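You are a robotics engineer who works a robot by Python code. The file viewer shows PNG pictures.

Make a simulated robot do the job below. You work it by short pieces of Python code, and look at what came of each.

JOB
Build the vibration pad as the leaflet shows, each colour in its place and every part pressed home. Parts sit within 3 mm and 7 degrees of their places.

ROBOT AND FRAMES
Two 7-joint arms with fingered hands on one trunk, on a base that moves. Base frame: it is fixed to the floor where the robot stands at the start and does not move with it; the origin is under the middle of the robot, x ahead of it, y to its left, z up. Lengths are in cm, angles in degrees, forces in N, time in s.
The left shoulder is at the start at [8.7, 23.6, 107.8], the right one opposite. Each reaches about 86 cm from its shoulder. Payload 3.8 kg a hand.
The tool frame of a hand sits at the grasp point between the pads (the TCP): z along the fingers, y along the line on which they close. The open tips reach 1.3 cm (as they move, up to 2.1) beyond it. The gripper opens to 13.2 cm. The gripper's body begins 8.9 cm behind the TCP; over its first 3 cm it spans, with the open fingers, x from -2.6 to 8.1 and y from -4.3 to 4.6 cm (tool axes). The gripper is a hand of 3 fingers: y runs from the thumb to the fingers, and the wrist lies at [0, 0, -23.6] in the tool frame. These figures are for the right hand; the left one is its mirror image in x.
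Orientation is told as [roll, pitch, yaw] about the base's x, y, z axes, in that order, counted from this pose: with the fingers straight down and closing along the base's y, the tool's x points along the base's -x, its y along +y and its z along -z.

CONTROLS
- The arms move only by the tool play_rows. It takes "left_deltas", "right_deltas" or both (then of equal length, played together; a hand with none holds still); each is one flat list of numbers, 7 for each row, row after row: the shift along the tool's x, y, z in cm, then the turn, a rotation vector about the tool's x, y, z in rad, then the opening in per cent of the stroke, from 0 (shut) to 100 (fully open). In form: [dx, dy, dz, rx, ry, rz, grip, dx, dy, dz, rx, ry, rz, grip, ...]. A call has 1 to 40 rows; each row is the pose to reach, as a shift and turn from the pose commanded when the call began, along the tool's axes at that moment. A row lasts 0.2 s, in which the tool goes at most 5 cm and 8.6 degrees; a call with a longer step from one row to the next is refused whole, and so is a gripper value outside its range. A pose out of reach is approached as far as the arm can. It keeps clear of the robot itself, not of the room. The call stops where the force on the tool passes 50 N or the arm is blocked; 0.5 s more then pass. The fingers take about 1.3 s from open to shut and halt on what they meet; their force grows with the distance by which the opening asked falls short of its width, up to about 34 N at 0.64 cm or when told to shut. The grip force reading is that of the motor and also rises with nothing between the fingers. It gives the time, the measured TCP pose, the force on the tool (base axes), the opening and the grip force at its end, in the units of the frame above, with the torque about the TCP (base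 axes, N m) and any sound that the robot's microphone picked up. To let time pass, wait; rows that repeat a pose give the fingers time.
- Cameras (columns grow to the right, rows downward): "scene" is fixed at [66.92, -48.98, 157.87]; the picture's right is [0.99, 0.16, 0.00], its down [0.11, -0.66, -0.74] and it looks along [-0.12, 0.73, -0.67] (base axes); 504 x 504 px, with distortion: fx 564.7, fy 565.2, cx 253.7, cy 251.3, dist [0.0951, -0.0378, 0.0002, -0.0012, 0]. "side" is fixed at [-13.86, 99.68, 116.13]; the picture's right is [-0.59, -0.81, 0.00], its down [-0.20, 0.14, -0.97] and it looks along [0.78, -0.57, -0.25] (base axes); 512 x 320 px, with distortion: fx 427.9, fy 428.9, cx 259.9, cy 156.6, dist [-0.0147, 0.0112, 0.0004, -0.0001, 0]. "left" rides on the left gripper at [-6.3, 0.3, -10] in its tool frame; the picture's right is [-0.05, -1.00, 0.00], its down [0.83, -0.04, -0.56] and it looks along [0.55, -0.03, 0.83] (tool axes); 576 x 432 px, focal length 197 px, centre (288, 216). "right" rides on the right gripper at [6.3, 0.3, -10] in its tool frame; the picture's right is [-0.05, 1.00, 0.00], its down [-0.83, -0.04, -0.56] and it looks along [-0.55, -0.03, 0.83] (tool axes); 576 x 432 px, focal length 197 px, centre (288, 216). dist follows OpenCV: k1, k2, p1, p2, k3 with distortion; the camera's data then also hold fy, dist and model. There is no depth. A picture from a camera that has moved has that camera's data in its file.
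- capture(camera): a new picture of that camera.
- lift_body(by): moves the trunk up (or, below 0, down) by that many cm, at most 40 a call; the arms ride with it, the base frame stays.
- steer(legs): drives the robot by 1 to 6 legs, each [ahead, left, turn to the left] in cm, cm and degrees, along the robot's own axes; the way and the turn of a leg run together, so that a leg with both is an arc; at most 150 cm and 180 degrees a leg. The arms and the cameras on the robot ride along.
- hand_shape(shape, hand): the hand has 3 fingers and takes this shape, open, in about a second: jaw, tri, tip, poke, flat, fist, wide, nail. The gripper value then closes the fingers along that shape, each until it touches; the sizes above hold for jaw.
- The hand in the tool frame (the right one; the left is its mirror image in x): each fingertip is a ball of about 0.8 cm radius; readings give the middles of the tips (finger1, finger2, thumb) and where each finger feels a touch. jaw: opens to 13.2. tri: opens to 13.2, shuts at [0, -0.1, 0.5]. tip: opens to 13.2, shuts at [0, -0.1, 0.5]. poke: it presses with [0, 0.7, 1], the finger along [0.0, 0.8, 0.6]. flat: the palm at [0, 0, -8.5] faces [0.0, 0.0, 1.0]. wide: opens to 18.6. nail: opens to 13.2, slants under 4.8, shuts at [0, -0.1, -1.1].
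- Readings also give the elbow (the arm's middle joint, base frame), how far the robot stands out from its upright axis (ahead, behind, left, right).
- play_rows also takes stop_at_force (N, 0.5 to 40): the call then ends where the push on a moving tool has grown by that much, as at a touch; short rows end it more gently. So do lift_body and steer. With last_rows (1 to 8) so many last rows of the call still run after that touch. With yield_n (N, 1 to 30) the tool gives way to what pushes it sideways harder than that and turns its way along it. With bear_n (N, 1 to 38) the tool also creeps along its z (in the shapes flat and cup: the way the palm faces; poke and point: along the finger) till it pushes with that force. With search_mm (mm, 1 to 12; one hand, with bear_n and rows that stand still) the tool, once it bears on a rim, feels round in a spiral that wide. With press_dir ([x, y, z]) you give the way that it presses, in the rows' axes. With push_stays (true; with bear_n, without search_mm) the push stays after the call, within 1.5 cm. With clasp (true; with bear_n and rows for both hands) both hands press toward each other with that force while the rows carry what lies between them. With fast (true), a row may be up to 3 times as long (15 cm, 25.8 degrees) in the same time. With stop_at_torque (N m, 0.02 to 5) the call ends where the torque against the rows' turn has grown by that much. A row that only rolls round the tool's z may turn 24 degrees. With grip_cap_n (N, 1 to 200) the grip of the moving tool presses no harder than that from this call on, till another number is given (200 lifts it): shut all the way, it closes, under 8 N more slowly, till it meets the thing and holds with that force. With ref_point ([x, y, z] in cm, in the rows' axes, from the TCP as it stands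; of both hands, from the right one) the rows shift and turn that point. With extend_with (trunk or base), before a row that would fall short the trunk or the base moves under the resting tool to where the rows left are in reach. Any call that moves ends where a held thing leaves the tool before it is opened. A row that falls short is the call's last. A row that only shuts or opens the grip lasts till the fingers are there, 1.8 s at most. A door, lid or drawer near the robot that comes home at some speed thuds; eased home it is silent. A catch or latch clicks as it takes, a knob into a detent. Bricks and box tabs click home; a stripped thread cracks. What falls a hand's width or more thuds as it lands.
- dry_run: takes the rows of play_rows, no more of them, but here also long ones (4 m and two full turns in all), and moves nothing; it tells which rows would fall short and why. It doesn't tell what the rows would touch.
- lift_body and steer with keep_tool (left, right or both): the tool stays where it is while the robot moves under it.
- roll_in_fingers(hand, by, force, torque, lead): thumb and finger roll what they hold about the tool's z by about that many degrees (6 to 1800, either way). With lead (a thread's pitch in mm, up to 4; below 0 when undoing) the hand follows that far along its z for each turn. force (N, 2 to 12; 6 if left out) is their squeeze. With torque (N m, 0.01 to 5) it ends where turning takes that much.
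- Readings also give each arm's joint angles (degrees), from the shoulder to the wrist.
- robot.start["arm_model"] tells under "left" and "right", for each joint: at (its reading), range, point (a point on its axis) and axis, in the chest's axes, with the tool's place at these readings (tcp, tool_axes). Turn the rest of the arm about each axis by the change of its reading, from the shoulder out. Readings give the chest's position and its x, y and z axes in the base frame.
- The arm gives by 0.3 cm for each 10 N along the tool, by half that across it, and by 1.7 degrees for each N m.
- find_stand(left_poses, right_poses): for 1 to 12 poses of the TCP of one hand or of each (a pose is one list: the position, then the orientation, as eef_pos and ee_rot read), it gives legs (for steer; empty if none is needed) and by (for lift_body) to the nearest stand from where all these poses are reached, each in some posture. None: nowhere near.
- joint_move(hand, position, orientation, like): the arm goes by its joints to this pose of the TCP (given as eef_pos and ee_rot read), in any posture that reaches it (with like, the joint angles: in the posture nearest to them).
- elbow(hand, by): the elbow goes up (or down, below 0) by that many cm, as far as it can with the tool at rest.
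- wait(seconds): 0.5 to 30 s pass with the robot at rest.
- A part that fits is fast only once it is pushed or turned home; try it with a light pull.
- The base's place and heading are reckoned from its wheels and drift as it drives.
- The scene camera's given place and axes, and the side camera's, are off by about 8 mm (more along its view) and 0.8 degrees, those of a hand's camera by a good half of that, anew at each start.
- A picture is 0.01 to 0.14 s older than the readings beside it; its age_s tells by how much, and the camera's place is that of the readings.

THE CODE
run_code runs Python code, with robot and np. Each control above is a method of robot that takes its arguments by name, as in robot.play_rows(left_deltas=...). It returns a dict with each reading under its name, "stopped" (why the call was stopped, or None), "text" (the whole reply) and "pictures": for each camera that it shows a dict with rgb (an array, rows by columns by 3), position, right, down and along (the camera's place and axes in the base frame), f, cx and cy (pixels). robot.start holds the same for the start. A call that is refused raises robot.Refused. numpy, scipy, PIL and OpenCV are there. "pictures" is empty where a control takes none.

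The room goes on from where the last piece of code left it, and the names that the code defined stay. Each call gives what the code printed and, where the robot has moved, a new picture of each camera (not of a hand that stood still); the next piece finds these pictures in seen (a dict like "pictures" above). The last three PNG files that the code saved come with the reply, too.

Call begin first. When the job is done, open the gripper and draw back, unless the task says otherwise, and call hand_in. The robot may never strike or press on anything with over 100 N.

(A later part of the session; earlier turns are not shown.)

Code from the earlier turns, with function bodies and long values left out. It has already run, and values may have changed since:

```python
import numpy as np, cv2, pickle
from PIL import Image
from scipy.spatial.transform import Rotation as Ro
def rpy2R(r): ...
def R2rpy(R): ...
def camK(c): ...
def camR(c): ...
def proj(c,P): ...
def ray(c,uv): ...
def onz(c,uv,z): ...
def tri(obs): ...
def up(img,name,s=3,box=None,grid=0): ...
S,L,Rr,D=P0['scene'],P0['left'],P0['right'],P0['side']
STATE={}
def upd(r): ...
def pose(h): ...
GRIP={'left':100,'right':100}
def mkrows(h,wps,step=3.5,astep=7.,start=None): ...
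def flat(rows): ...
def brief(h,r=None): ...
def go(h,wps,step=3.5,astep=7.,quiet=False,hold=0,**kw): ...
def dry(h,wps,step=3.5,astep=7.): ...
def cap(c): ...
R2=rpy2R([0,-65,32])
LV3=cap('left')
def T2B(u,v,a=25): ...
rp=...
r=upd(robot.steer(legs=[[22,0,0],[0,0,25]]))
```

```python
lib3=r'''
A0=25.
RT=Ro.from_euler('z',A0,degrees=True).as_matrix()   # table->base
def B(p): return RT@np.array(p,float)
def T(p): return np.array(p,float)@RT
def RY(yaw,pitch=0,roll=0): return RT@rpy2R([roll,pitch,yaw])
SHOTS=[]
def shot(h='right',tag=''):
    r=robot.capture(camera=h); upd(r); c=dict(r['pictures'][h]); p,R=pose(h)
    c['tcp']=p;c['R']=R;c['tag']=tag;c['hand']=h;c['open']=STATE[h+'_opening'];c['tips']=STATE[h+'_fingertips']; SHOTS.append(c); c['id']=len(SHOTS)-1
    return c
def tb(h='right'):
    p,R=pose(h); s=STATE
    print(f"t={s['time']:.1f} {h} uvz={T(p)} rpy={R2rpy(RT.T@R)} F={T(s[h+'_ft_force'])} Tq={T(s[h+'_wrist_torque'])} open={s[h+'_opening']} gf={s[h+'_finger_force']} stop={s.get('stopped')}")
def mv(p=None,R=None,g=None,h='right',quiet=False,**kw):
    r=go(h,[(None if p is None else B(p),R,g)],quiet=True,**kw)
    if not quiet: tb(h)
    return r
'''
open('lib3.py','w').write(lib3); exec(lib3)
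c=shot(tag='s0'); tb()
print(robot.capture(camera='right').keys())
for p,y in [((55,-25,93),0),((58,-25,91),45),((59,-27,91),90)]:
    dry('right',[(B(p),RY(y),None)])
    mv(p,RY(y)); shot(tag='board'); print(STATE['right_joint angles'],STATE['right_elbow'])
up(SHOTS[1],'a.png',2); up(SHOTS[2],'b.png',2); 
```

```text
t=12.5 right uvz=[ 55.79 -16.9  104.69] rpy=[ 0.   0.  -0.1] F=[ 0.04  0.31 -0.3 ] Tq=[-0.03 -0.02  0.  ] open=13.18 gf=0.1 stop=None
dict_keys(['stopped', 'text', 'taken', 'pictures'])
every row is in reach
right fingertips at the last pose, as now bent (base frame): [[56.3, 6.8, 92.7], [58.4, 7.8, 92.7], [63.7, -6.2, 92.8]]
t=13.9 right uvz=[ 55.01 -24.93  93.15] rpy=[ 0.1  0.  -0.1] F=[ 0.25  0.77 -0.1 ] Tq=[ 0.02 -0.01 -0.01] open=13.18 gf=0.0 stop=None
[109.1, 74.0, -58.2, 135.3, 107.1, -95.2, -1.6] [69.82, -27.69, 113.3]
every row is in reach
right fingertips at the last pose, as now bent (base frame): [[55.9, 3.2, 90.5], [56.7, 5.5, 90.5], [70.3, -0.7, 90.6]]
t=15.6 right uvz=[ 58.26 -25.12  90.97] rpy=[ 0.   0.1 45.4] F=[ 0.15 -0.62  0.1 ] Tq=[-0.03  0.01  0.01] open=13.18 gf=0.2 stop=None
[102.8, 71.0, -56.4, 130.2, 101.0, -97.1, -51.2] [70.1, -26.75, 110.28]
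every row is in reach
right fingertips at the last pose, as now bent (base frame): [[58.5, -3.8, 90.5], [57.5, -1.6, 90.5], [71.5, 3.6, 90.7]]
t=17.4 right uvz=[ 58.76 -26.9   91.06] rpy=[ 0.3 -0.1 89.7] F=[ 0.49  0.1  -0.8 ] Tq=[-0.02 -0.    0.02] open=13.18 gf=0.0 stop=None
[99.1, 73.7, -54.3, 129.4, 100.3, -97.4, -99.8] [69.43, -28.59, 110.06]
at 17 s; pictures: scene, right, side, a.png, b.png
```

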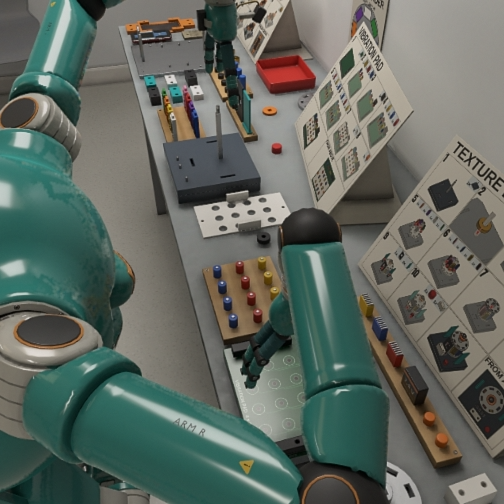

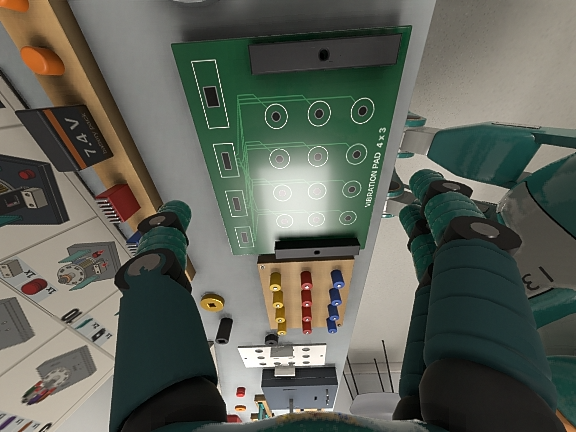

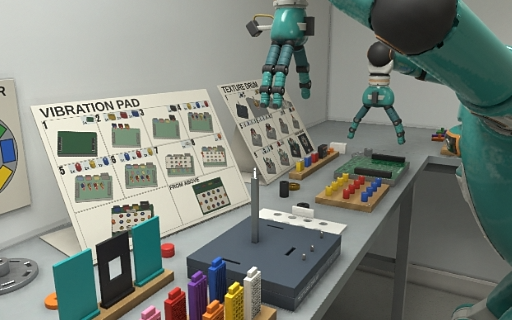

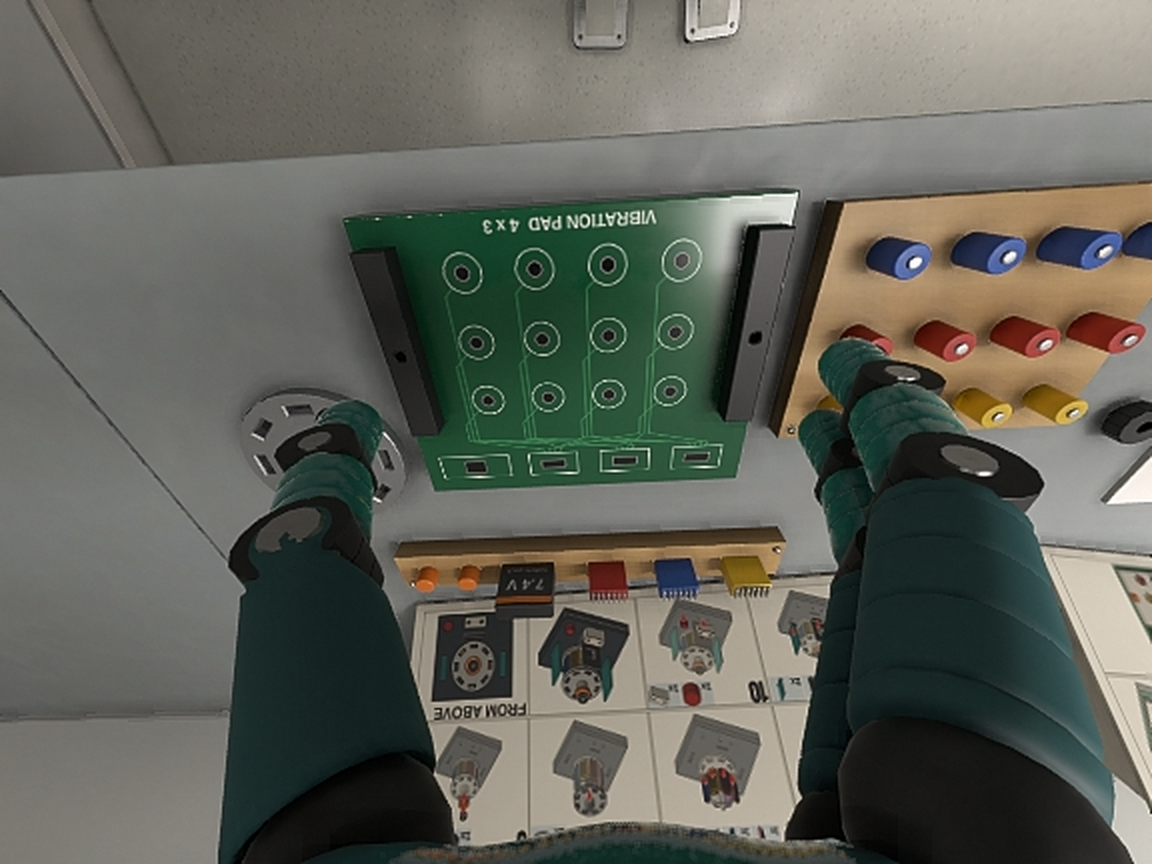

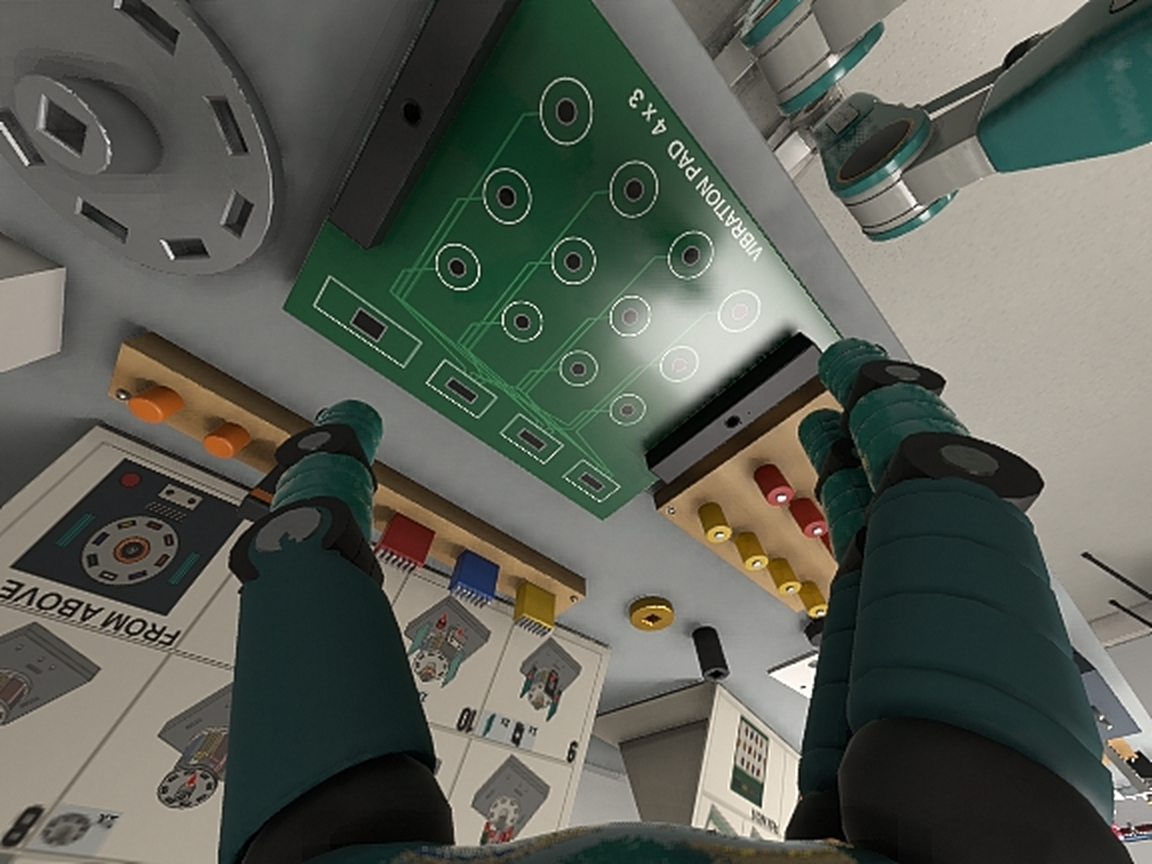

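```python
for p,y in [((60,-23,88.5),90),((60,-25,88.5),30),((60,-25,88.5),0),((60,-25,89),-45),((60,-25,90),-90),((62,-29,93),-90)]:
    mv(p,RY(y)); shot(tag='board'); print(STATE['right_joint angles'],STATE['right_elbow'])
def ortho(c,u0,u1,v0,v1,z,s=40):
    # image with u up, v to the left
    us=np.arange(u1,u0,-1/s); vs=np.arange(v1,v0,-1/s)
    U,V=np.meshgrid(us,vs,indexing='ij')
    Pn=np.c_[U.ravel(),V.ravel(),np.full(U.size,z)]@RT.T
    uv=proj(c,Pn).reshape(U.shape+(2,)).astype(np.float32)
    return cv2.remap(np.ascontiguousarray(c['rgb']),uv[...,0],uv[...,1],cv2.INTER_CUBIC)
ims=[ortho(SHOTS[i],48,70,-38,-12,82,18) for i in range(1,10)]
Image.fromarray(np.vstack([np.hstack(ims[i*3:i*3+3]) for i in range(3)])).save('a.png')
```

```text
t=18.4 right uvz=[ 60.13 -23.05  88.37] rpy=[-0.3  0.2 90.1] F=[ 0.66 -1.19  0.5 ] Tq=[-0.01  0.    0.01] open=13.18 gf=0.0 stop=None
[99.4, 64.7, -58.0, 125.9, 94.4, -97.2, -96.1] [71.06, -24.21, 108.11]
t=20.6 right uvz=[ 59.91 -24.95  88.62] rpy=[-0.3  0.  30.1] F=[-0.05  0.13 -0.2 ] Tq=[-0.   -0.01 -0.01] open=13.18 gf=0.0 stop=None
[99.0, 69.0, -57.7, 127.4, 95.6, -96.1, -38.5] [70.37, -26.59, 108.77]
t=22.0 right uvz=[ 60.02 -25.13  88.47] rpy=[ 0.4  0.1 -0.4] F=[-0.42  0.53 -0.1 ] Tq=[-0.    0.02  0.01] open=13.18 gf=0.1 stop=None
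[100.2, 70.1, -59.1, 127.3, 96.5, -94.6, -8.9] [70.51, -27.03, 109.03]
t=23.7 right uvz=[ 60.   -24.97  89.02] rpy=[ -0.1   0.  -44.9] F=[-0.69  0.65  0.2 ] Tq=[ 0.03 -0.03  0.  ] open=13.18 gf=0.1 stop=None
[101.7, 70.0, -60.8, 127.1, 97.0, -94.2, 35.9] [70.07, -26.36, 110.06]
t=25.4 right uvz=[ 60.02 -24.97  90.04] rpy=[ -0.1   0.1 -90. ] F=[0.65 0.91 0.4 ] Tq=[ 0.01 -0.04 -0.02] open=13.18 gf=0.2 stop=None
[103.3, 70.4, -60.8, 126.8, 98.6, -94.5, 80.9] [70.27, -26.53, 111.02]
t=26.3 right uvz=[ 61.83 -29.04  93.15] rpy=[ -0.1   0.2 -89.9] F=[0.65 0.69 0.1 ] Tq=[-0.04  0.05  0.  ] open=13.18 gf=0.1 stop=None
[105.9, 77.6, -59.6, 122.7, 103.4, -96.2, 71.2] [68.73, -30.05, 112.78]
at 26 s; pictures: scene, right, side, a.png
```

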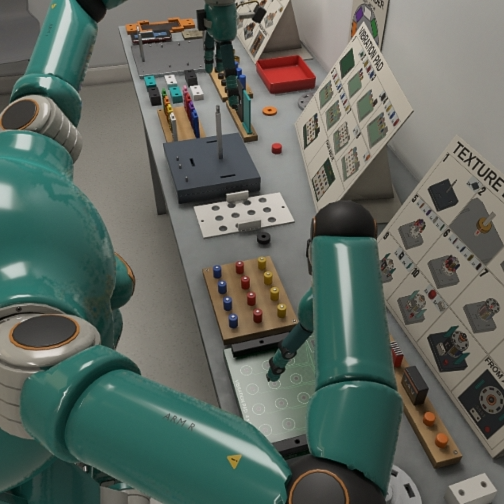

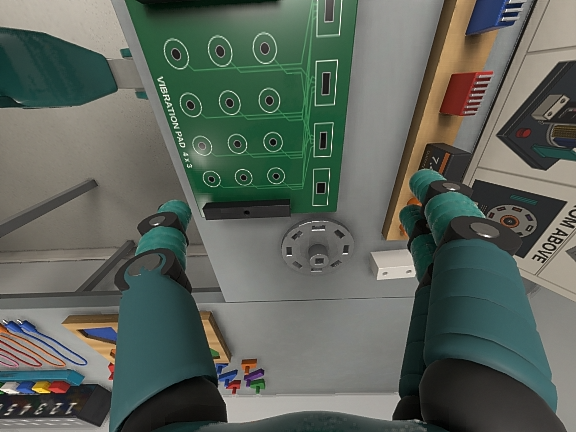

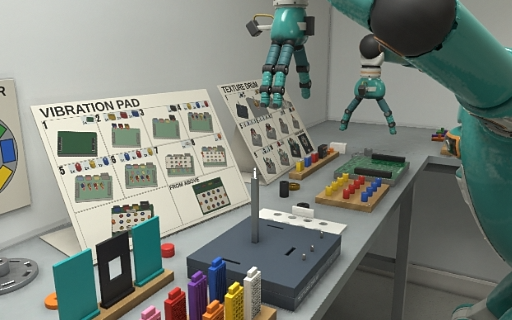

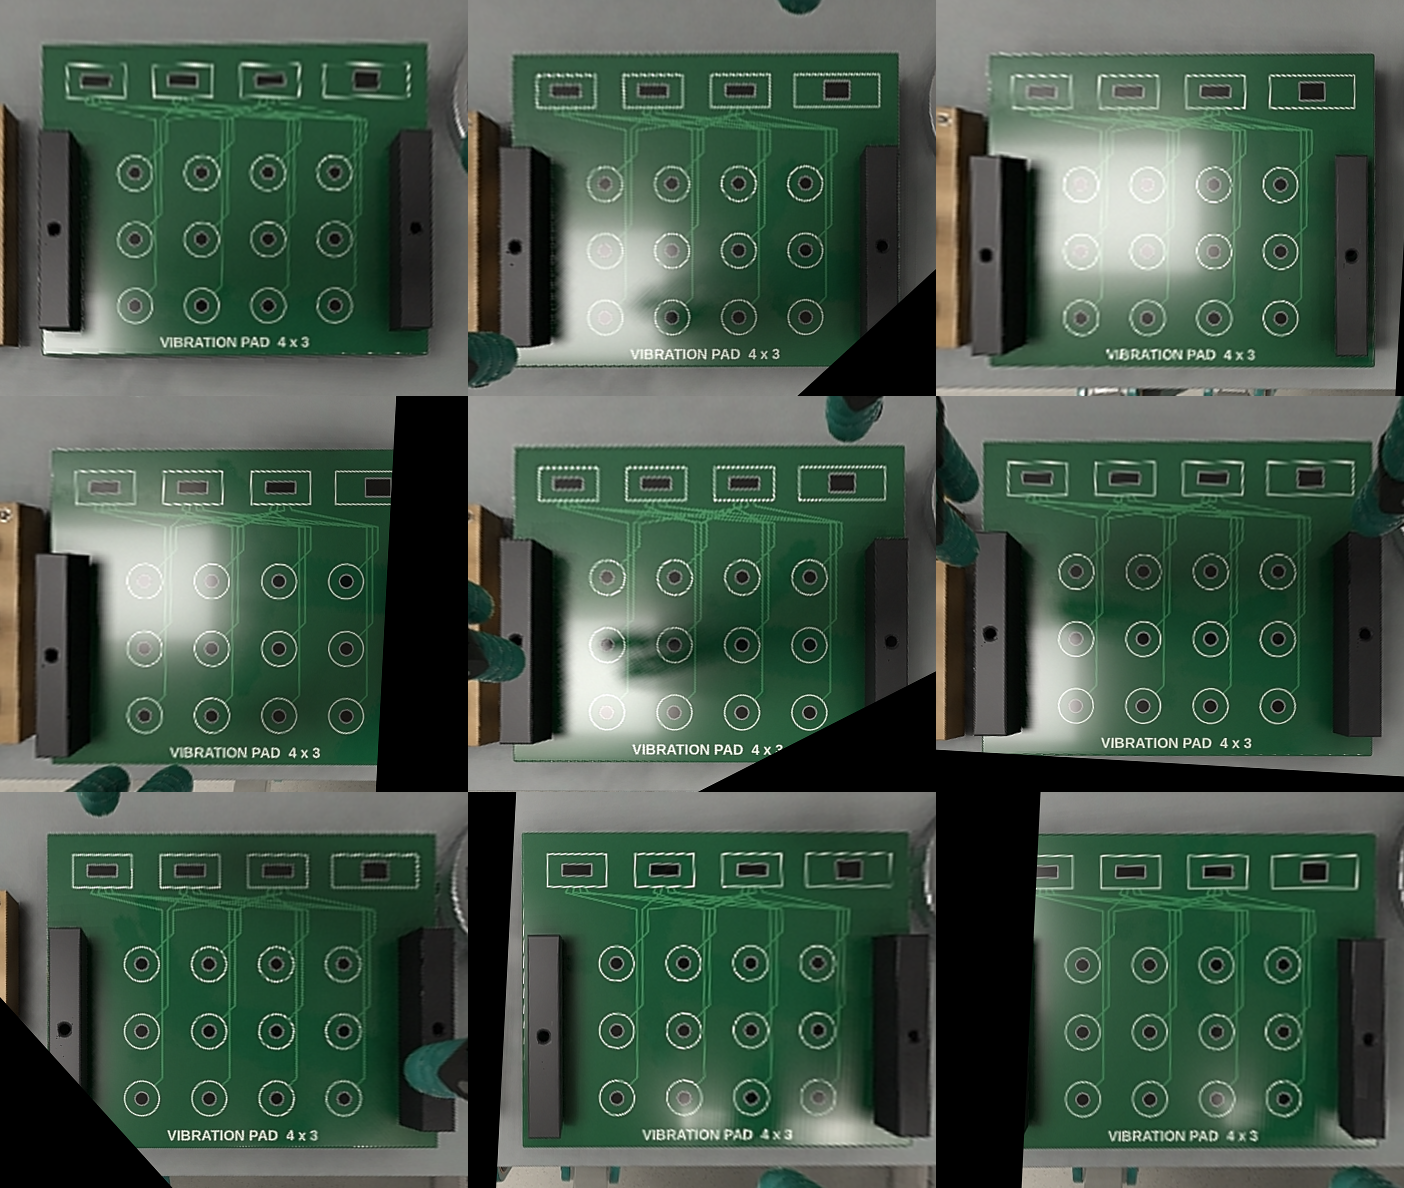

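```python
from scipy.optimize import least_squares
from scipy import ndimage as ndi
def ringfind(c,u,v,z,win=1.0,rad=0.97,s=40):
    h=win+rad+0.3
    im=ortho(c,u-h,u+h,v-h,v+h,z,s).astype(np.float32)
    if (im.sum(2)==0).mean()>0.15: return None
    g=im[...,0]*.5+im[...,2]*.5
    g=cv2.GaussianBlur(g,(0,0),1.5)-cv2.GaussianBlur(g,(0,0),5)
    n=int((rad+0.25)*s); yy,xx=np.mgrid[-n:n+1,-n:n+1]; rr=np.hypot(xx,yy)/s
    t=np.exp(-((rr-rad)/0.05)**2/2)-0.4*np.exp(-((rr-rad)/0.125)**2/2); t=t.astype(np.float32)
    m=cv2.matchTemplate(g,t,cv2.TM_CCOEFF_NORMED)
    j,i=np.unravel_index(m.argmax(),m.shape)
    if j in(0,m.shape[0]-1) or i in(0,m.shape[1]-1): return None
    dj=(m[j-1,i]-m[j+1,i])/(2*(m[j-1,i]-2*m[j,i]+m[j+1,i])); di=(m[j,i-1]-m[j,i+1])/(2*(m[j,i-1]-2*m[j,i]+m[j,i+1]))
    uu=u+h-(j+dj+n)/s; vv=v+h-(i+di+n)/s
    return proj(c,B([uu,vv,z]))[0],m.max(),(uu,vv)
obs=[]
for k in range(0,10):
    for r_ in range(3):
        for q in range(4):
            o=ringfind(SHOTS[k],60.2-3.7*r_,-19.7-3.7*q,82)
            if o and o[1]>0.45: obs.append((k,r_,q,o[0]))
print(len(obs),[sum(o[0]==k for o in obs) for k in range(10)])
def corr(c,x):
    d=dict(c); Rc=camR(c)
    d['position']=np.array(c['position'])+Rc.T@x[:3]
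    Rn=Ro.from_rotvec(x[3:6]).as_matrix()@Rc
    d['right'],d['down'],d['along']=Rn
    if len(x)>6: d['f']=c['f']*(1+x[6]); 
    return d
def sock(b,r_,q):
    a=b[3];du=b[4]*(1-r_);dv=b[4]*(1.5-q)
    return np.array([b[0]+du*np.cos(a)-dv*np.sin(a),b[1]+du*np.sin(a)+dv*np.cos(a),b[2]])
def res(x,nf=6):
    cs={k:corr(SHOTS[k],x[5:5+nf]) for k in set(o[0] for o in obs)}
    return np.concatenate([proj(cs[k],B(sock(x[:5],r_,q)))[0]-uv for k,r_,q,uv in obs])
for nf in (6,7):
    sol=least_squares(res,np.r_[56.5,-25.2,82,0,3.7,np.zeros(nf)],args=(nf,),loss='soft_l1',f_scale=.5)
    e=res(sol.x,nf).reshape(-1,2)
    print(np.round(sol.x,4).tolist(),e.std(0))
    for k in range(10):
        m=[i for i,o in enumerate(obs) if o[0]==k]; print(k,e[m].mean(0),e[m].std(0))
    if nf==6: sol6=sol.x.copy()
```

```text
120 [12, 12, 12, 12, 12, 12, 12, 12, 12, 12]
[56.4916, -25.587, 75.3342, -0.0224, 3.5974, -0.2417, -3.9263, 6.1222, -0.0004, 0.0129, -0.0194] [0.92 0.67]
0 [0.2  0.02] [0.06 0.11]
1 [-1.66 -0.98] [0.25 0.34]
2 [-2.36 -0.09] [0.26 0.21]
3 [0.4  0.73] [0.12 0.12]
4 [-0.05 -0.35] [0.16 0.21]
5 [0.46 1.3 ] [0.35 0.48]
6 [ 0.32 -0.39] [0.13 0.26]
7 [-0.04  0.5 ] [0.14 0.13]
8 [ 0.21 -0.38] [0.09 0.16]
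9 [-0.24  0.08] [0.16 0.2 ]
[56.4924, -25.5862, 75.2865, -0.0227, 3.5967, -0.2358, -3.9497, 6.1479, -0.0006, 0.0133, -0.0195, 0.0013] [0.92 0.67]
0 [0.2  0.02] [0.06 0.11]
1 [-1.64 -0.98] [0.26 0.34]
2 [-2.35 -0.08] [0.27 0.21]
3 [0.42 0.73] [0.13 0.13]
4 [-0.06 -0.35] [0.18 0.2 ]
5 [0.47 1.31] [0.35 0.5 ]
6 [ 0.31 -0.38] [0.13 0.24]
7 [-0.04  0.5 ] [0.13 0.14]
8 [ 0.21 -0.38] [0.1  0.17]
9 [-0.25  0.08] [0.17 0.21]
at 26 s; pictures: none, as the robot has not moved
```

```python
CMD={}
CMD['right']=pose('right'); CMD['left']=pose('left')
def go(h,wps,step=3.5,astep=7.,quiet=False,hold=0,**kw):
    rows=mkrows(h,wps,step,astep,start=CMD[h]); rows+= [rows[-1]]*hold
    r=robot.play_rows(**{h+'_deltas':flat(rows)},**kw); upd(r); GRIP[h]=rows[-1][6]
    p0,Ra=CMD[h]; l=np.array(rows[-1])
    if r['stopped'] or 'bear_n' in kw or 'yield_n' in kw: CMD[h]=pose(h)
    else: CMD[h]=(p0+Ra@l[:3],Ra@Ro.from_rotvec(l[3:6]).as_matrix())
    if not quiet: brief(h)
    return r
def dry(h,wps,step=3.5,astep=7.):
    r=robot.dry_run(**{h+'_deltas':flat(mkrows(h,wps,step,astep,start=CMD[h]))}); print(r['text']); return r
_shot=shot
def shot(h='right',tag=''):
    c=_shot(h,tag); c['cmd']=CMD[h]; return c
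n0=len(SHOTS)
for p,y,pi,ro in [((59,-25,90),-90,0,0),((59,-25,90),-90,15,0),((59,-25,91),-90,0,15),((59,-25,91),-45,0,-15),((59,-25,90),0,20,0),((57,-25,90),0,-12,0),((59,-25,91),0,0,15),((59,-25,90),0,0,0),((59,-25,90),45,15,0),((59,-24,90),90,0,0),((59,-25,90),45,0,0),((59,-25,90),0,0,0)]:
    mv(p,RY(y,pi,ro)); c=shot(tag='board')
    if (y,pi,ro)==(45,0,0):
        upd(robot.wait(seconds=1)); tb(); c2=shot(tag='again'); print(c['position'],c2['position'],c['along'],c2['along'],c['age_s'],c2['age_s'])
print(len(SHOTS))
```

```text
t=27.1 right uvz=[ 59.07 -24.88  89.74] rpy=[  0.5   0.  -89.9] F=[ 0.34 -0.93 -0.2 ] Tq=[-0.01 -0.02  0.03] open=13.18 gf=0.0 stop=None
t=28.2 right uvz=[ 59.3  -24.95  89.8 ] rpy=[  0.2  14.5 -89.8] F=[-0.27 -0.1  -0.2 ] Tq=[-0.    0.02  0.  ] open=13.18 gf=0.0 stop=None
t=29.4 right uvz=[ 59.23 -24.91  90.92] rpy=[ 15.7  -0.2 -90.2] F=[ 0.04  0.09 -0.3 ] Tq=[ 0.02  0.01 -0.01] open=13.18 gf=0.0 stop=None
t=31.5 right uvz=[ 59.13 -25.04  90.8 ] rpy=[-15.3  -0.2 -44.9] F=[-0.45 -0.01  0.4 ] Tq=[ 0.03  0.02 -0.01] open=13.18 gf=0.1 stop=None
t=33.3 right uvz=[ 59.11 -25.14  89.76] rpy=[-0.2 19.7  0.1] F=[ 0.19  1.35 -0.1 ] Tq=[-0.02  0.03  0.03] open=13.18 gf=0.0 stop=None
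t=34.7 right uvz=[ 57.2  -24.92  89.73] rpy=[ -0.  -12.7  -0.1] F=[-0.28  0.57  0.2 ] Tq=[ 0.02 -0.06 -0.03] open=13.18 gf=0.0 stop=None
t=35.7 right uvz=[ 59.05 -25.02  90.84] rpy=[14.7 -0.3  0.2] F=[0.34 0.5  0.  ] Tq=[-0.01  0.    0.02] open=13.18 gf=0.0 stop=None
t=36.6 right uvz=[ 59.24 -25.    89.72] rpy=[-0.2 -0.4  0.3] F=[ 0.06 -0.58 -0.2 ] Tq=[ 0.    0.05 -0.01] open=13.18 gf=0.0 stop=None
t=38.5 right uvz=[ 59.22 -24.99  89.72] rpy=[-0.6 15.2 45. ] F=[ 0.44  0.24 -0.6 ] Tq=[-0.02 -0.01 -0.04] open=13.18 gf=0.0 stop=None
t=40.3 right uvz=[ 59.31 -23.95  89.82] rpy=[-0.3  0.2 90. ] F=[ 0.14 -0.18 -0.1 ] Tq=[ 0.   -0.01 -0.02] open=13.18 gf=0.1 stop=None
t=42.2 right uvz=[ 59.1  -25.12  89.72] rpy=[-0.4  0.1 45.2] F=[-0.18  0.08 -0.2 ] Tq=[ 0.   -0.01  0.  ] open=13.18 gf=0.0 stop=None
t=43.2 right uvz=[ 59.1  -25.13  89.71] rpy=[-0.4  0.1 45.1] F=[-0.08 -0.4   0.2 ] Tq=[ 0.05 -0.01 -0.02] open=13.18 gf=0.1 stop=None
[61.71 -3.3  99.9 ] [61.71 -3.31 99.9 ] [ 0.22  0.51 -0.83] [ 0.22  0.51 -0.83] 0.037 0.035
t=44.9 right uvz=[ 59.15 -25.14  89.68] rpy=[-0.4 -0.4  0. ] F=[-0.22 -0.01  0.4 ] Tq=[ 0.01 -0.04 -0.04] open=13.18 gf=0.1 stop=None
23
at 45 s; pictures: scene, right, side
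```

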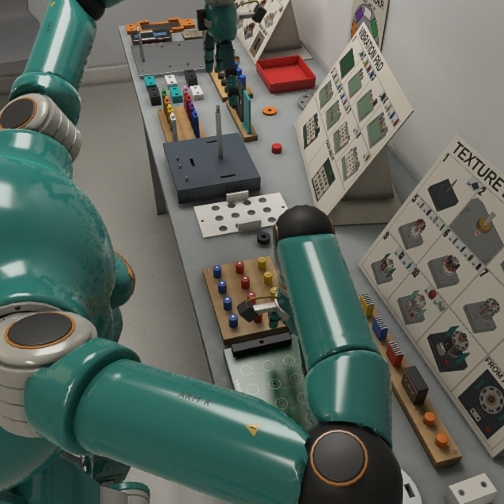

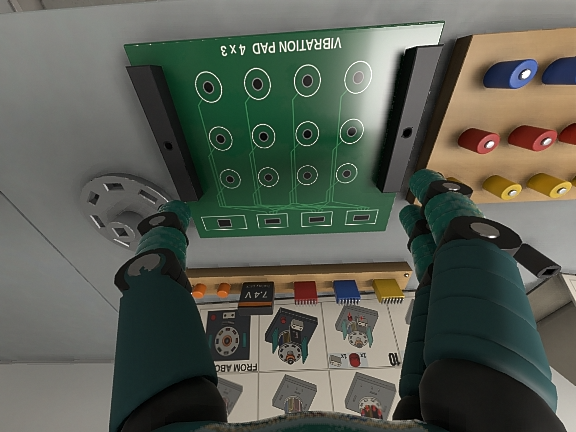

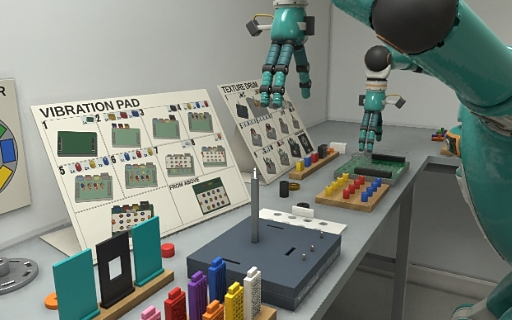

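```python
for k in range(10,len(SHOTS)):
    for r_ in range(3):
        for q in range(4):
            o=ringfind(SHOTS[k],60.2-3.7*r_,-19.7-3.7*q,82)
            if o and o[1]>0.45: obs.append((k,r_,q,o[0]))
print([sum(o[0]==k for o in obs) for k in range(len(SHOTS))])
# nominal mount
Ms=[(c['R'].T@(c['position']-c['tcp']),camR(c)@c['R']) for c in SHOTS]
print(np.mean([m[0] for m in Ms],0),np.std([m[0] for m in Ms],0)); Mp=np.mean([m[0] for m in Ms],0); MR=Ro.from_matrix(np.array([m[1] for m in Ms])).mean().as_matrix(); print(np.round(MR,4).tolist())
def camfrom(c,p,R,Mp_=None,MR_=None):
    d=dict(c); d['position']=p+R@(Mp if Mp_ is None else Mp_); d['right'],d['down'],d['along']=(MR if MR_ is None else MR_)@R.T; return d
ks=list(range(len(SHOTS)))
def resM(x,ks,mode):
    cs={}
    for k in ks:
        c=SHOTS[k]
        if mode=='cmd':
            p,R=c['cmd']; E=Ro.from_rotvec(x[11:14]).as_matrix(); p0=B([59,-25,90]); c=camfrom(c,p0+E@(p-p0),E@R)
        cs[k]=corr(c,x[5:11])
    return np.concatenate([proj(cs[k],B(sock(x[:5],r_,q)))[0]-uv for k,r_,q,uv in obs if k in ks])
for mode,kk in (('meas',ks),('meas',ks[10:]),('cmd',ks[10:])):
    x0=np.r_[56.5,-25.2,82,0,3.7,np.zeros(9 if mode=='cmd' else 6)]
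    sol=least_squares(resM,x0,args=(kk,mode),loss='soft_l1',f_scale=1.5)
    e=resM(sol.x,kk,mode).reshape(-1,2); print(mode,np.round(sol.x,4).tolist(),e.std(0))
    oo=[o for o in obs if o[0] in kk]
    print(np.array([e[[i for i,o in enumerate(oo) if o[0]==k]].mean(0) for k in kk]).T)
    if mode=='meas' and len(kk)>15: solM=sol.x.copy()
    if mode=='cmd': solC=sol.x.copy()
```

```text
[12, 12, 12, 12, 12, 12, 12, 12, 12, 12, 12, 12, 12, 12, 12, 12, 12, 12, 12, 12, 12, 12, 12]
[  6.22   0.33 -10.04] [0.11 0.09 0.08]
[[-0.0516, 0.9987, 0.0002], [-0.8304, -0.0428, -0.5556], [-0.5548, -0.0289, 0.8315]]
meas [56.4228, -25.5914, 82.2933, -0.0176, 3.6164, -0.3165, -0.0395, 0.1944, -0.0024, 0.0096, -0.0161] [0.77 0.79]
[[ 0.39 -1.36 -1.35  1.39  0.64  0.71  1.42 -0.14 -0.18 -0.34 -0.12  0.63 -0.22  0.32  0.73 -0.84  0.06 -0.73 -0.26  0.12 -0.77 -0.78  0.68]
 [ 0.04 -1.03  0.19  1.15  0.47  1.61 -0.58  0.55  0.12  0.6  -0.28 -0.21 -0.94 -0.28 -0.52  0.53 -0.06  0.21  0.9  -0.76 -1.29 -1.21  0.59]]
meas [56.292, -25.6248, 82.0661, -0.0113, 3.7495, -0.4941, -0.1284, -0.3414, 0.0028, 0.0008, -0.0137] [0.49 0.58]
[[-0.32  0.32 -0.25 -0.08  0.61 -0.65  0.38 -0.51 -0.07  0.57 -0.34 -0.35  0.82]
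 [ 0.12  0.   -0.48  0.15 -0.58  0.02  0.01  0.42  0.93  0.36 -0.94 -0.86  0.8 ]]
cmd [56.2303, -25.5141, 82.5261, -0.0462, 3.5918, -0.3986, -0.2379, 0.2519, 0.0044, 0.0033, -0.0006, 0.001, -0.0061, -0.044] [0.55 0.59]
[[-0.37  0.28  0.65 -0.81 -0.19  1.11 -0.1   0.13 -0.06 -0.06  0.23  0.17 -0.9 ]
 [-0.65  0.76 -0.57 -0.36  0.57  0.31  0.05  0.28  0.17  0.78 -0.79 -0.8   0.19]]
at 45 s; pictures: none, as the robot has not moved
```

```python
def pnp(c,P3,uv,prior=None):
    def f(x):
        e=(proj(corr(c,x),P3)-uv).ravel()/0.2
        return e if prior is None else np.r_[e,x[:3]/prior[0],x[3:]/prior[1]]
    s=least_squares(f,np.zeros(6),loss='soft_l1',f_scale=2); return corr(c,s.x),np.sqrt(np.mean((proj(corr(c,s.x),P3)-uv)**2))
def fitall(mode,kk,fixp=None):
    n=len(kk); idx={k:[o for o in obs if o[0]==k] for k in kk}
    def base(k,x):
        c=SHOTS[k]
        if mode=='cmd':
            p,R=c['cmd']; E=Ro.from_rotvec(x[11:14]).as_matrix(); p0=B([59,-25,90]); return p0+E@(p-p0),E@R
        if mode=='state': return c['tcp'],c['R']
        R=camR(c).T@MR; return c['position']-R@np.array([6.3,.3,-10]),R
    def f(x):
        out=[]; b=x[:5].copy()
        if fixp: b[4]=fixp
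        for i,k in enumerate(kk):
            p,R=base(k,x); d=x[14+6*i:20+6*i]
            c=corr(camfrom(SHOTS[k],p+d[:3],Ro.from_rotvec(d[3:]).as_matrix()@R,np.array([6.3,.3,-10])),x[5:11])
            out.append((proj(c,np.array([B(sock(b,o[1],o[2])) for o in idx[k]]))-np.array([o[3] for o in idx[k]])).ravel()/0.2)
            out.append(d[:3]/0.07); out.append(d[3:]/0.004)
        out.append(x[5:8]/0.5); out.append(x[8:11]/0.015); out.append(x[11:14]/0.006)
        return np.concatenate(out)
    s=least_squares(f,np.r_[56.4,-25.6,82.3,0,3.6,np.zeros(9+6*n)],x_scale='jac')
    d=s.x[14:].reshape(-1,6); J=s.jac; cov=np.linalg.pinv(J.T@J)
    print(mode,np.round(s.x[:14],4).tolist(),'cost',round(s.cost,1)); print('  sd',np.round(np.sqrt(np.diag(cov))[:11],3).tolist()); print('  pose dev',d[:,:3].std(0),np.degrees(d[:,3:].std(0)))
    return s.x
F={}
for mode,kk in (('cam',ks),('state',ks),('cam',ks[10:]),('state',ks[10:]),('cmd',ks[10:])):
    F[mode,len(kk)]=fitall(mode,kk)
print(np.degrees(np.std([Ro.from_matrix(m[1].T@MR).as_rotvec() for m in Ms],0)))
print(np.array([m[0] for m in Ms]).T)
```

```text
cam [56.4489, -25.6061, 82.3524, -0.0144, 3.5908, -0.3728, -0.1317, 0.2454, 0.0026, 0.0063, -0.014, -0.0, -0.0, 0.0] cost 62.8
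  sd [0.022, 0.024, 0.11, 0.006, 0.016, 0.043, 0.062, 0.106, 0.001, 0.003, 0.005]
  pose dev [0.05 0.07 0.04] [0.07 0.08 0.07]
state [56.4584, -25.6333, 82.5095, -0.0075, 3.5684, -0.3973, 0.0003, 0.2347, 0.0025, 0.0022, -0.0085, -0.0, -0.0, -0.0] cost 60.7
  sd [0.022, 0.024, 0.11, 0.006, 0.016, 0.043, 0.061, 0.105, 0.001, 0.003, 0.005]
  pose dev [0.05 0.05 0.05] [0.06 0.08 0.06]
cam [56.3716, -25.6248, 82.2893, -0.0077, 3.6413, -0.4171, -0.1326, 0.0179, 0.0024, 0.0029, -0.0083, 0.0, 0.0, 0.0] cost 29.2
  sd [0.065, 0.037, 0.2, 0.007, 0.083, 0.059, 0.066, 0.291, 0.002, 0.004, 0.006]
  pose dev [0.03 0.05 0.04] [0.06 0.06 0.06]
state [56.3994, -25.6791, 82.247, -0.003, 3.6909, -0.4123, 0.0468, -0.1515, 0.0019, 0.0005, -0.0047, -0.0, -0.0, -0.0] cost 30.9
  sd [0.065, 0.037, 0.2, 0.007, 0.083, 0.059, 0.066, 0.291, 0.002, 0.004, 0.006]
  pose dev [0.04 0.05 0.05] [0.06 0.06 0.06]
cmd [56.2816, -25.6417, 82.6256, -0.0069, 3.5579, -0.415, -0.0952, 0.3603, 0.002, 0.0016, -0.0069, -0.0022, -0.0076, -0.0] cost 33.6
  sd [0.065, 0.04, 0.201, 0.009, 0.083, 0.059, 0.068, 0.291, 0.002, 0.004, 0.006]
  pose dev [0.03 0.04 0.04] [0.12 0.09 0.12]
[0.07 0.08 0.09]
[[  6.07   6.04   6.31   6.38   6.27   6.36   6.24   6.28   6.32   6.28   6.19   6.24   6.12   6.24   6.17   6.32   6.13   6.34   6.32   6.18   6.04   6.04
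    6.25]
 [  0.39   0.36   0.49   0.13   0.16   0.15   0.24   0.3    0.29   0.46   0.35   0.2    0.28   0.34   0.38   0.36   0.34   0.36   0.44   0.4    0.39   0.38
    0.4 ]
 [-10.22 -10.03 -10.01  -9.94 -10.1  -10.05 -10.02 -10.   -10.   -10.06  -9.95 -10.06  -9.91  -9.93 -10.11 -10.1   -9.98 -10.08  -9.98  -9.94 -10.17 -10.18
  -10.1 ]]
at 45 s; pictures: none, as the robot has not moved
```

```python
XM=np.array([-0.39,-0.07,0.24,0.0025,0.004,-0.009])
BD=np.array([56.45,-25.62,82.42,-0.007,3.6])
def cal(c):
    Rc=camR(c).T@MR; pc=c['position']-Rc@np.array([6.3,.3,-10])
    R=Ro.from_matrix(np.array([Rc,c['R']])).mean().as_matrix(); p=(pc+c['tcp'])/2
    d=corr(camfrom(c,p,R,np.array([6.3,.3,-10])),XM); d['tp']=p; d['tR']=R; return d
mv((58,-25,94),RY(0))
ims=[]
for sh in ('jaw','tri','tip','nail'):
    upd(robot.hand_shape(shape=sh,hand='right')); GRIP['right']=100
    for g in (25,11):
        mv(g=g,quiet=True); c=shot(tag=sh); print(sh,g,STATE['right_opening'],STATE['right_fingertips'])
        ims.append(up(c,None,1.3,(150,120,430,432)))
Image.fromarray(np.vstack([np.hstack(ims[0::2]),np.hstack(ims[1::2])])).save('a.png')
```

```text
t=45.7 right uvz=[ 58.11 -24.89  93.74] rpy=[-0.5 -0.5  0.2] F=[ 0.33 -0.71 -0.1 ] Tq=[0.   0.01 0.01] open=13.18 gf=0.1 stop=None
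jaw 25 3.25 [[1.22, 2.42, 0.5], [-1.23, 2.44, 0.46], [0.04, -2.57, 0.36]]
jaw 11 1.3 [[1.19, 1.44, 0.56], [-1.27, 1.42, 0.48], [0.01, -1.46, 0.42]]
tri 25 2.81 [[1.22, 1.74, 0.34], [-1.16, 1.86, 0.42], [-0.02, -1.9, 0.21]]
tri 11 1.49 [[1.15, 1.44, 0.49], [-1.16, 1.46, 0.52], [0.05, -1.51, 0.45]]
tip 25 3.31 [[1.25, 2.39, 0.48], [-1.15, 2.42, 0.53], [0.04, -2.55, 0.44]]
tip 11 1.25 [[1.16, 1.24, 0.49], [-1.18, 1.25, 0.39], [-0.06, -1.19, 0.3]]
nail 25 3.27 [[1.19, 2.42, -1.06], [-1.2, 2.45, -0.97], [0.03, -2.61, -1.25]]
nail 11 1.27 [[1.21, 1.28, -1.19], [-1.26, 1.29, -1.22], [0.0, -1.56, -1.27]]
at 64 s; pictures: scene, right, side, a.png
```

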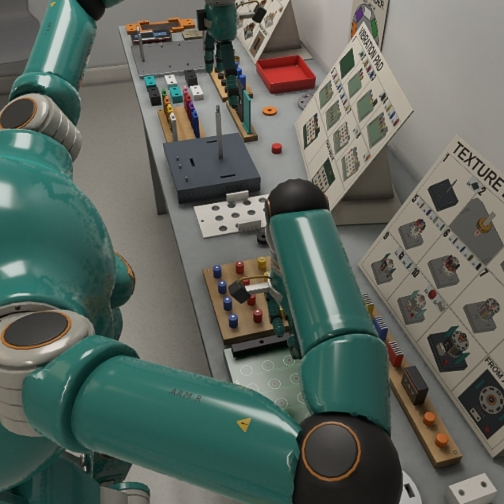

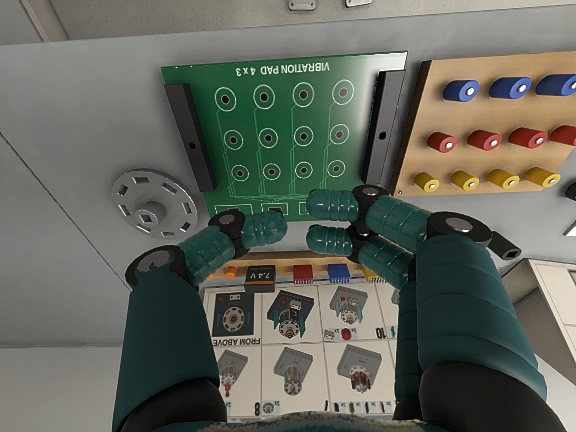

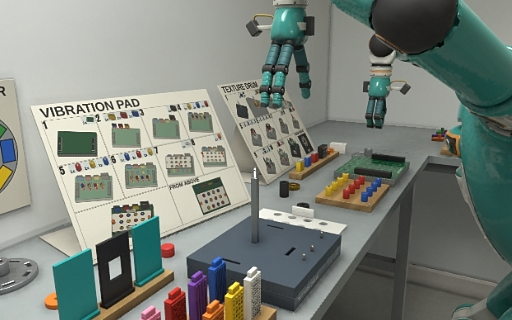

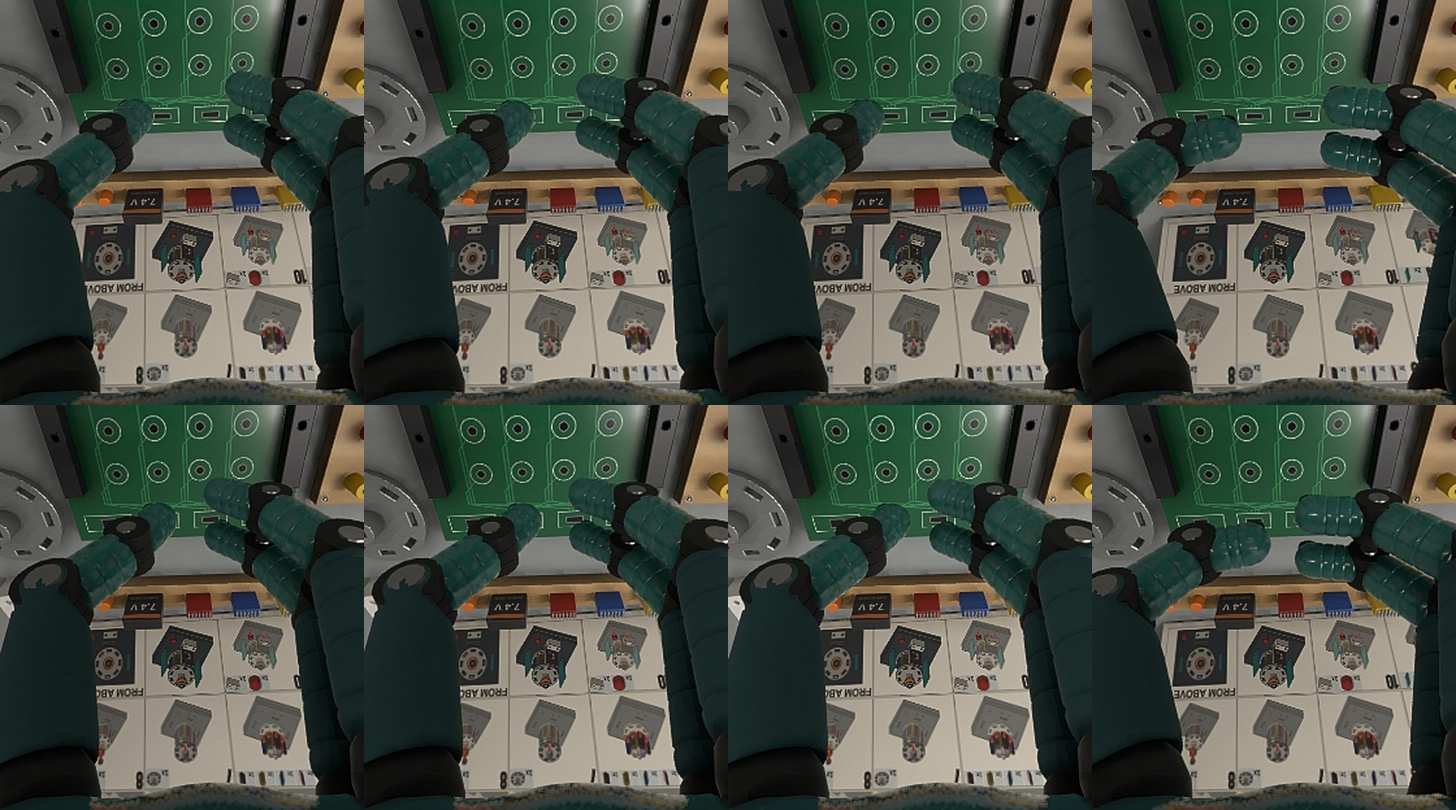

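```python
upd(robot.hand_shape(shape='wide',hand='right')); GRIP['right']=100
mv(g=8,quiet=True); cw=shot(tag='wide'); print(STATE['right_opening'],STATE['right_fingertips'])
upd(robot.hand_shape(shape='jaw',hand='right')); GRIP['right']=100
cj=[c for c in SHOTS if c['tag']=='jaw']
up(cj[1],'a.png',3,(100,150,560,432),grid=20)
up(cw,'b.png',2,(100,150,560,432),grid=20)
```

```text
1.42 [[1.21, 1.13, 0.4], [-1.29, 1.12, 0.52], [-0.05, -1.44, 0.26]]
at 69 s; pictures: scene, right, side, a.png, b.png
```

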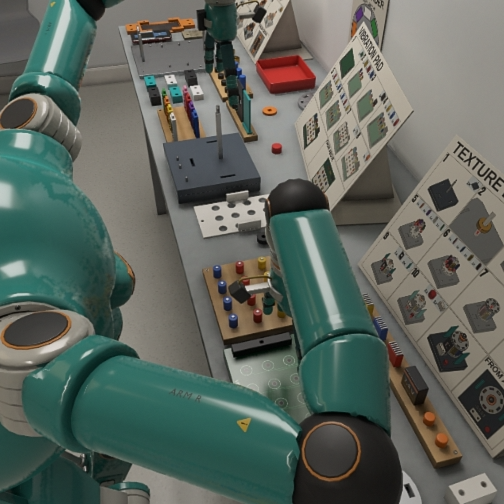

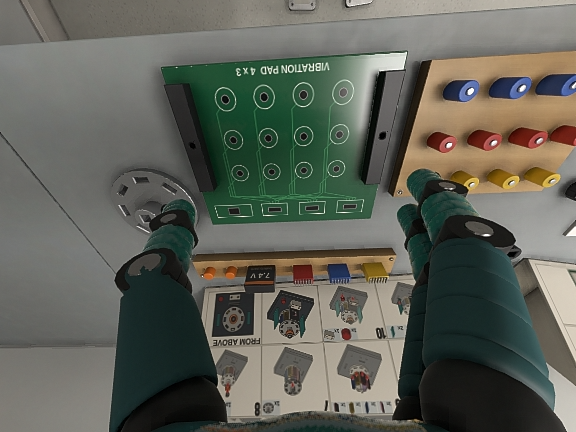

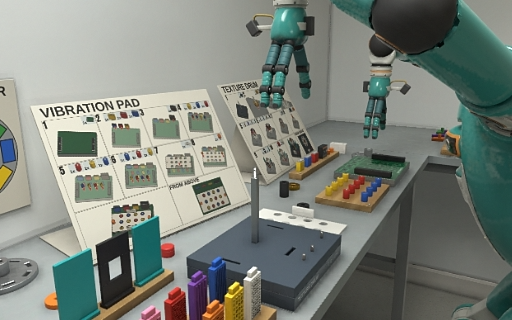

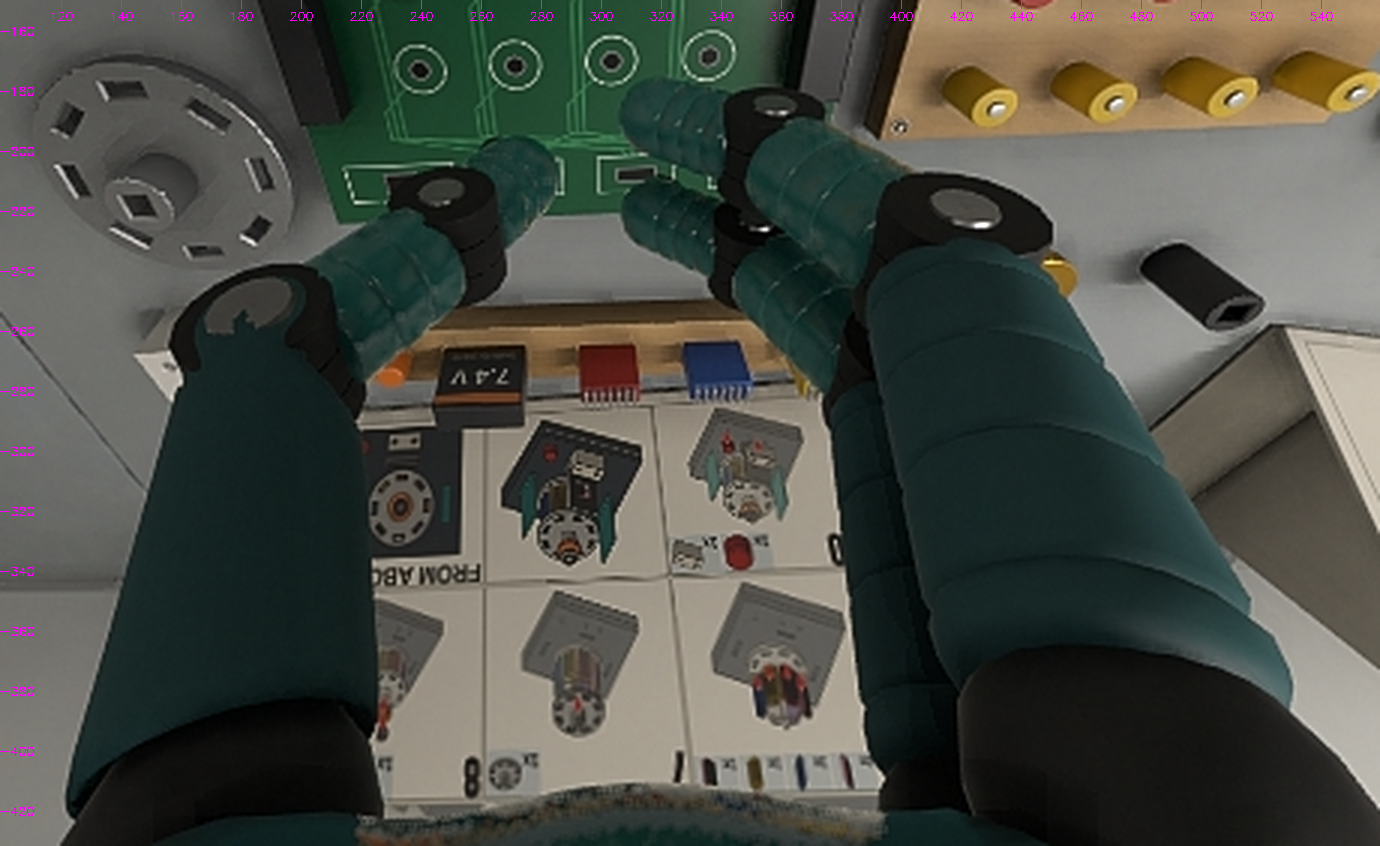

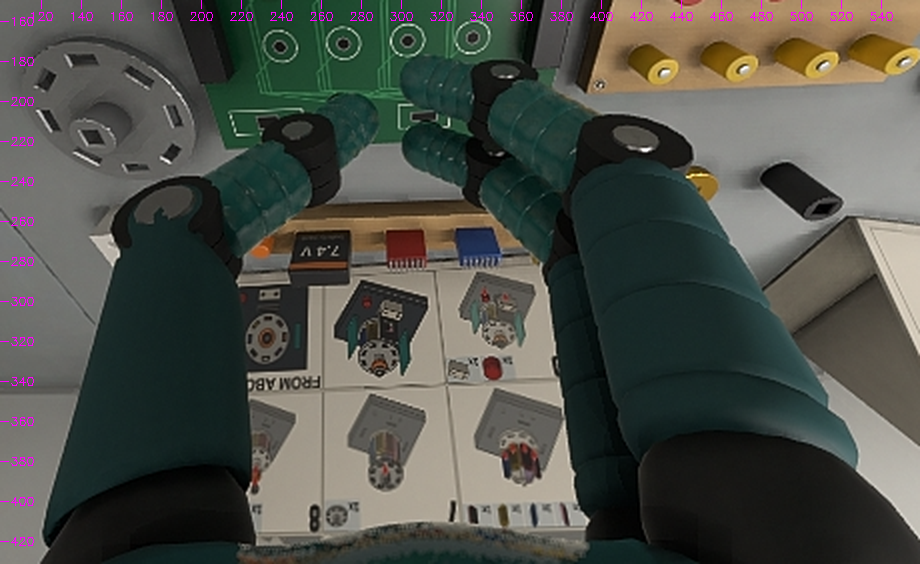

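```python
def toolcam():
    c=dict(f=196.7,cx=288.,cy=216.); return corr(camfrom(c,np.zeros(3),np.eye(3),np.array([6.3,.3,-10])),XM)
TC=toolcam(); print(TC['position'])
def onx(uv,x):
    v=ray(TC,uv)[0]; return TC['position']+v*(x-TC['position'][0])/v[0]
print('tips proj',proj(TC,[[1.2,1.43,.5],[-1.2,1.43,.5],[0,-1.46,.42]]))
print('thumb',onx((247,212.5),1.0),onx((182,250),1.2))
print('f1',onx((358,184),2.1),onx((421.5,219),2.2))
RAIL=[]
for p,y in [((72,-33,94),0),((76,-35,93),0),((76,-22,93),0),((74,-20,92),90),((74,-32,92),90),((74,-24,92),-90),((74,-36,92),-90)]:
    mv(p,RY(y)); RAIL.append(shot(tag='rail'))
print(STATE['right_joint angles'],STATE['right_elbow'])
Image.fromarray(np.vstack([np.hstack([RAIL[i]['rgb'] for i in ii]) for ii in ((0,1),(2,3),(4,5))])).save('a.png')
```

```text
[ 6.25 -0.09 -9.76]
tips proj [[319.66 187.72]
 [318.6  221.73]
 [271.64 208.89]]
thumb [ 1.   -2.47 -1.43] [ 1.2  -4.48 -4.2 ]
f1 [ 2.1   3.   -1.16] [ 2.2   4.17 -4.33]
t=70.8 right uvz=[ 72.07 -32.76  93.79] rpy=[-0.3 -0.1  0.2] F=[-0.3  -0.63  0.1 ] Tq=[-0.01 -0.   -0.03] open=13.12 gf=0.1 stop=None
t=71.6 right uvz=[ 76.14 -35.02  92.86] rpy=[-0.3 -0.1  0.1] F=[0.13 0.27 0.  ] Tq=[-0.04 -0.01  0.  ] open=13.12 gf=0.1 stop=None
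t=72.9 right uvz=[ 76.23 -21.92  92.71] rpy=[-0.5 -0.3  0. ] F=[ 0.37 -0.39  0.3 ] Tq=[ 0.02 -0.01  0.  ] open=13.12 gf=0.0 stop=None
t=75.8 right uvz=[ 74.03 -19.96  91.91] rpy=[-0.4  0.1 90. ] F=[-1.38 -0.35 -0.4 ] Tq=[ 0.01  0.03 -0.03] open=13.12 gf=0.1 stop=None
t=77.0 right uvz=[ 74.1  -31.78  91.85] rpy=[-0.4 -0.  89.9] F=[ 0.3   0.63 -0.5 ] Tq=[-0.    0.04  0.02] open=13.12 gf=0.0 stop=None
t=82.7 right uvz=[ 74.1  -24.04  91.88] rpy=[  0.2  -0.4 -90.1] F=[ 0.51 -0.79 -0.7 ] Tq=[0.02 0.   0.  ] open=13.12 gf=0.0 stop=None
t=84.0 right uvz=[ 74.1  -36.12  91.79] rpy=[  0.2  -0.3 -90. ] F=[ 0.09 -0.04 -0.2 ] Tq=[-0.02 -0.01 -0.02] open=13.12 gf=0.2 stop=None
[110.8, 75.4, -72.9, 94.7, 99.4, -92.4, 45.1] [69.53, -27.94, 113.7]
at 84 s; pictures: scene, right, side, a.png
```

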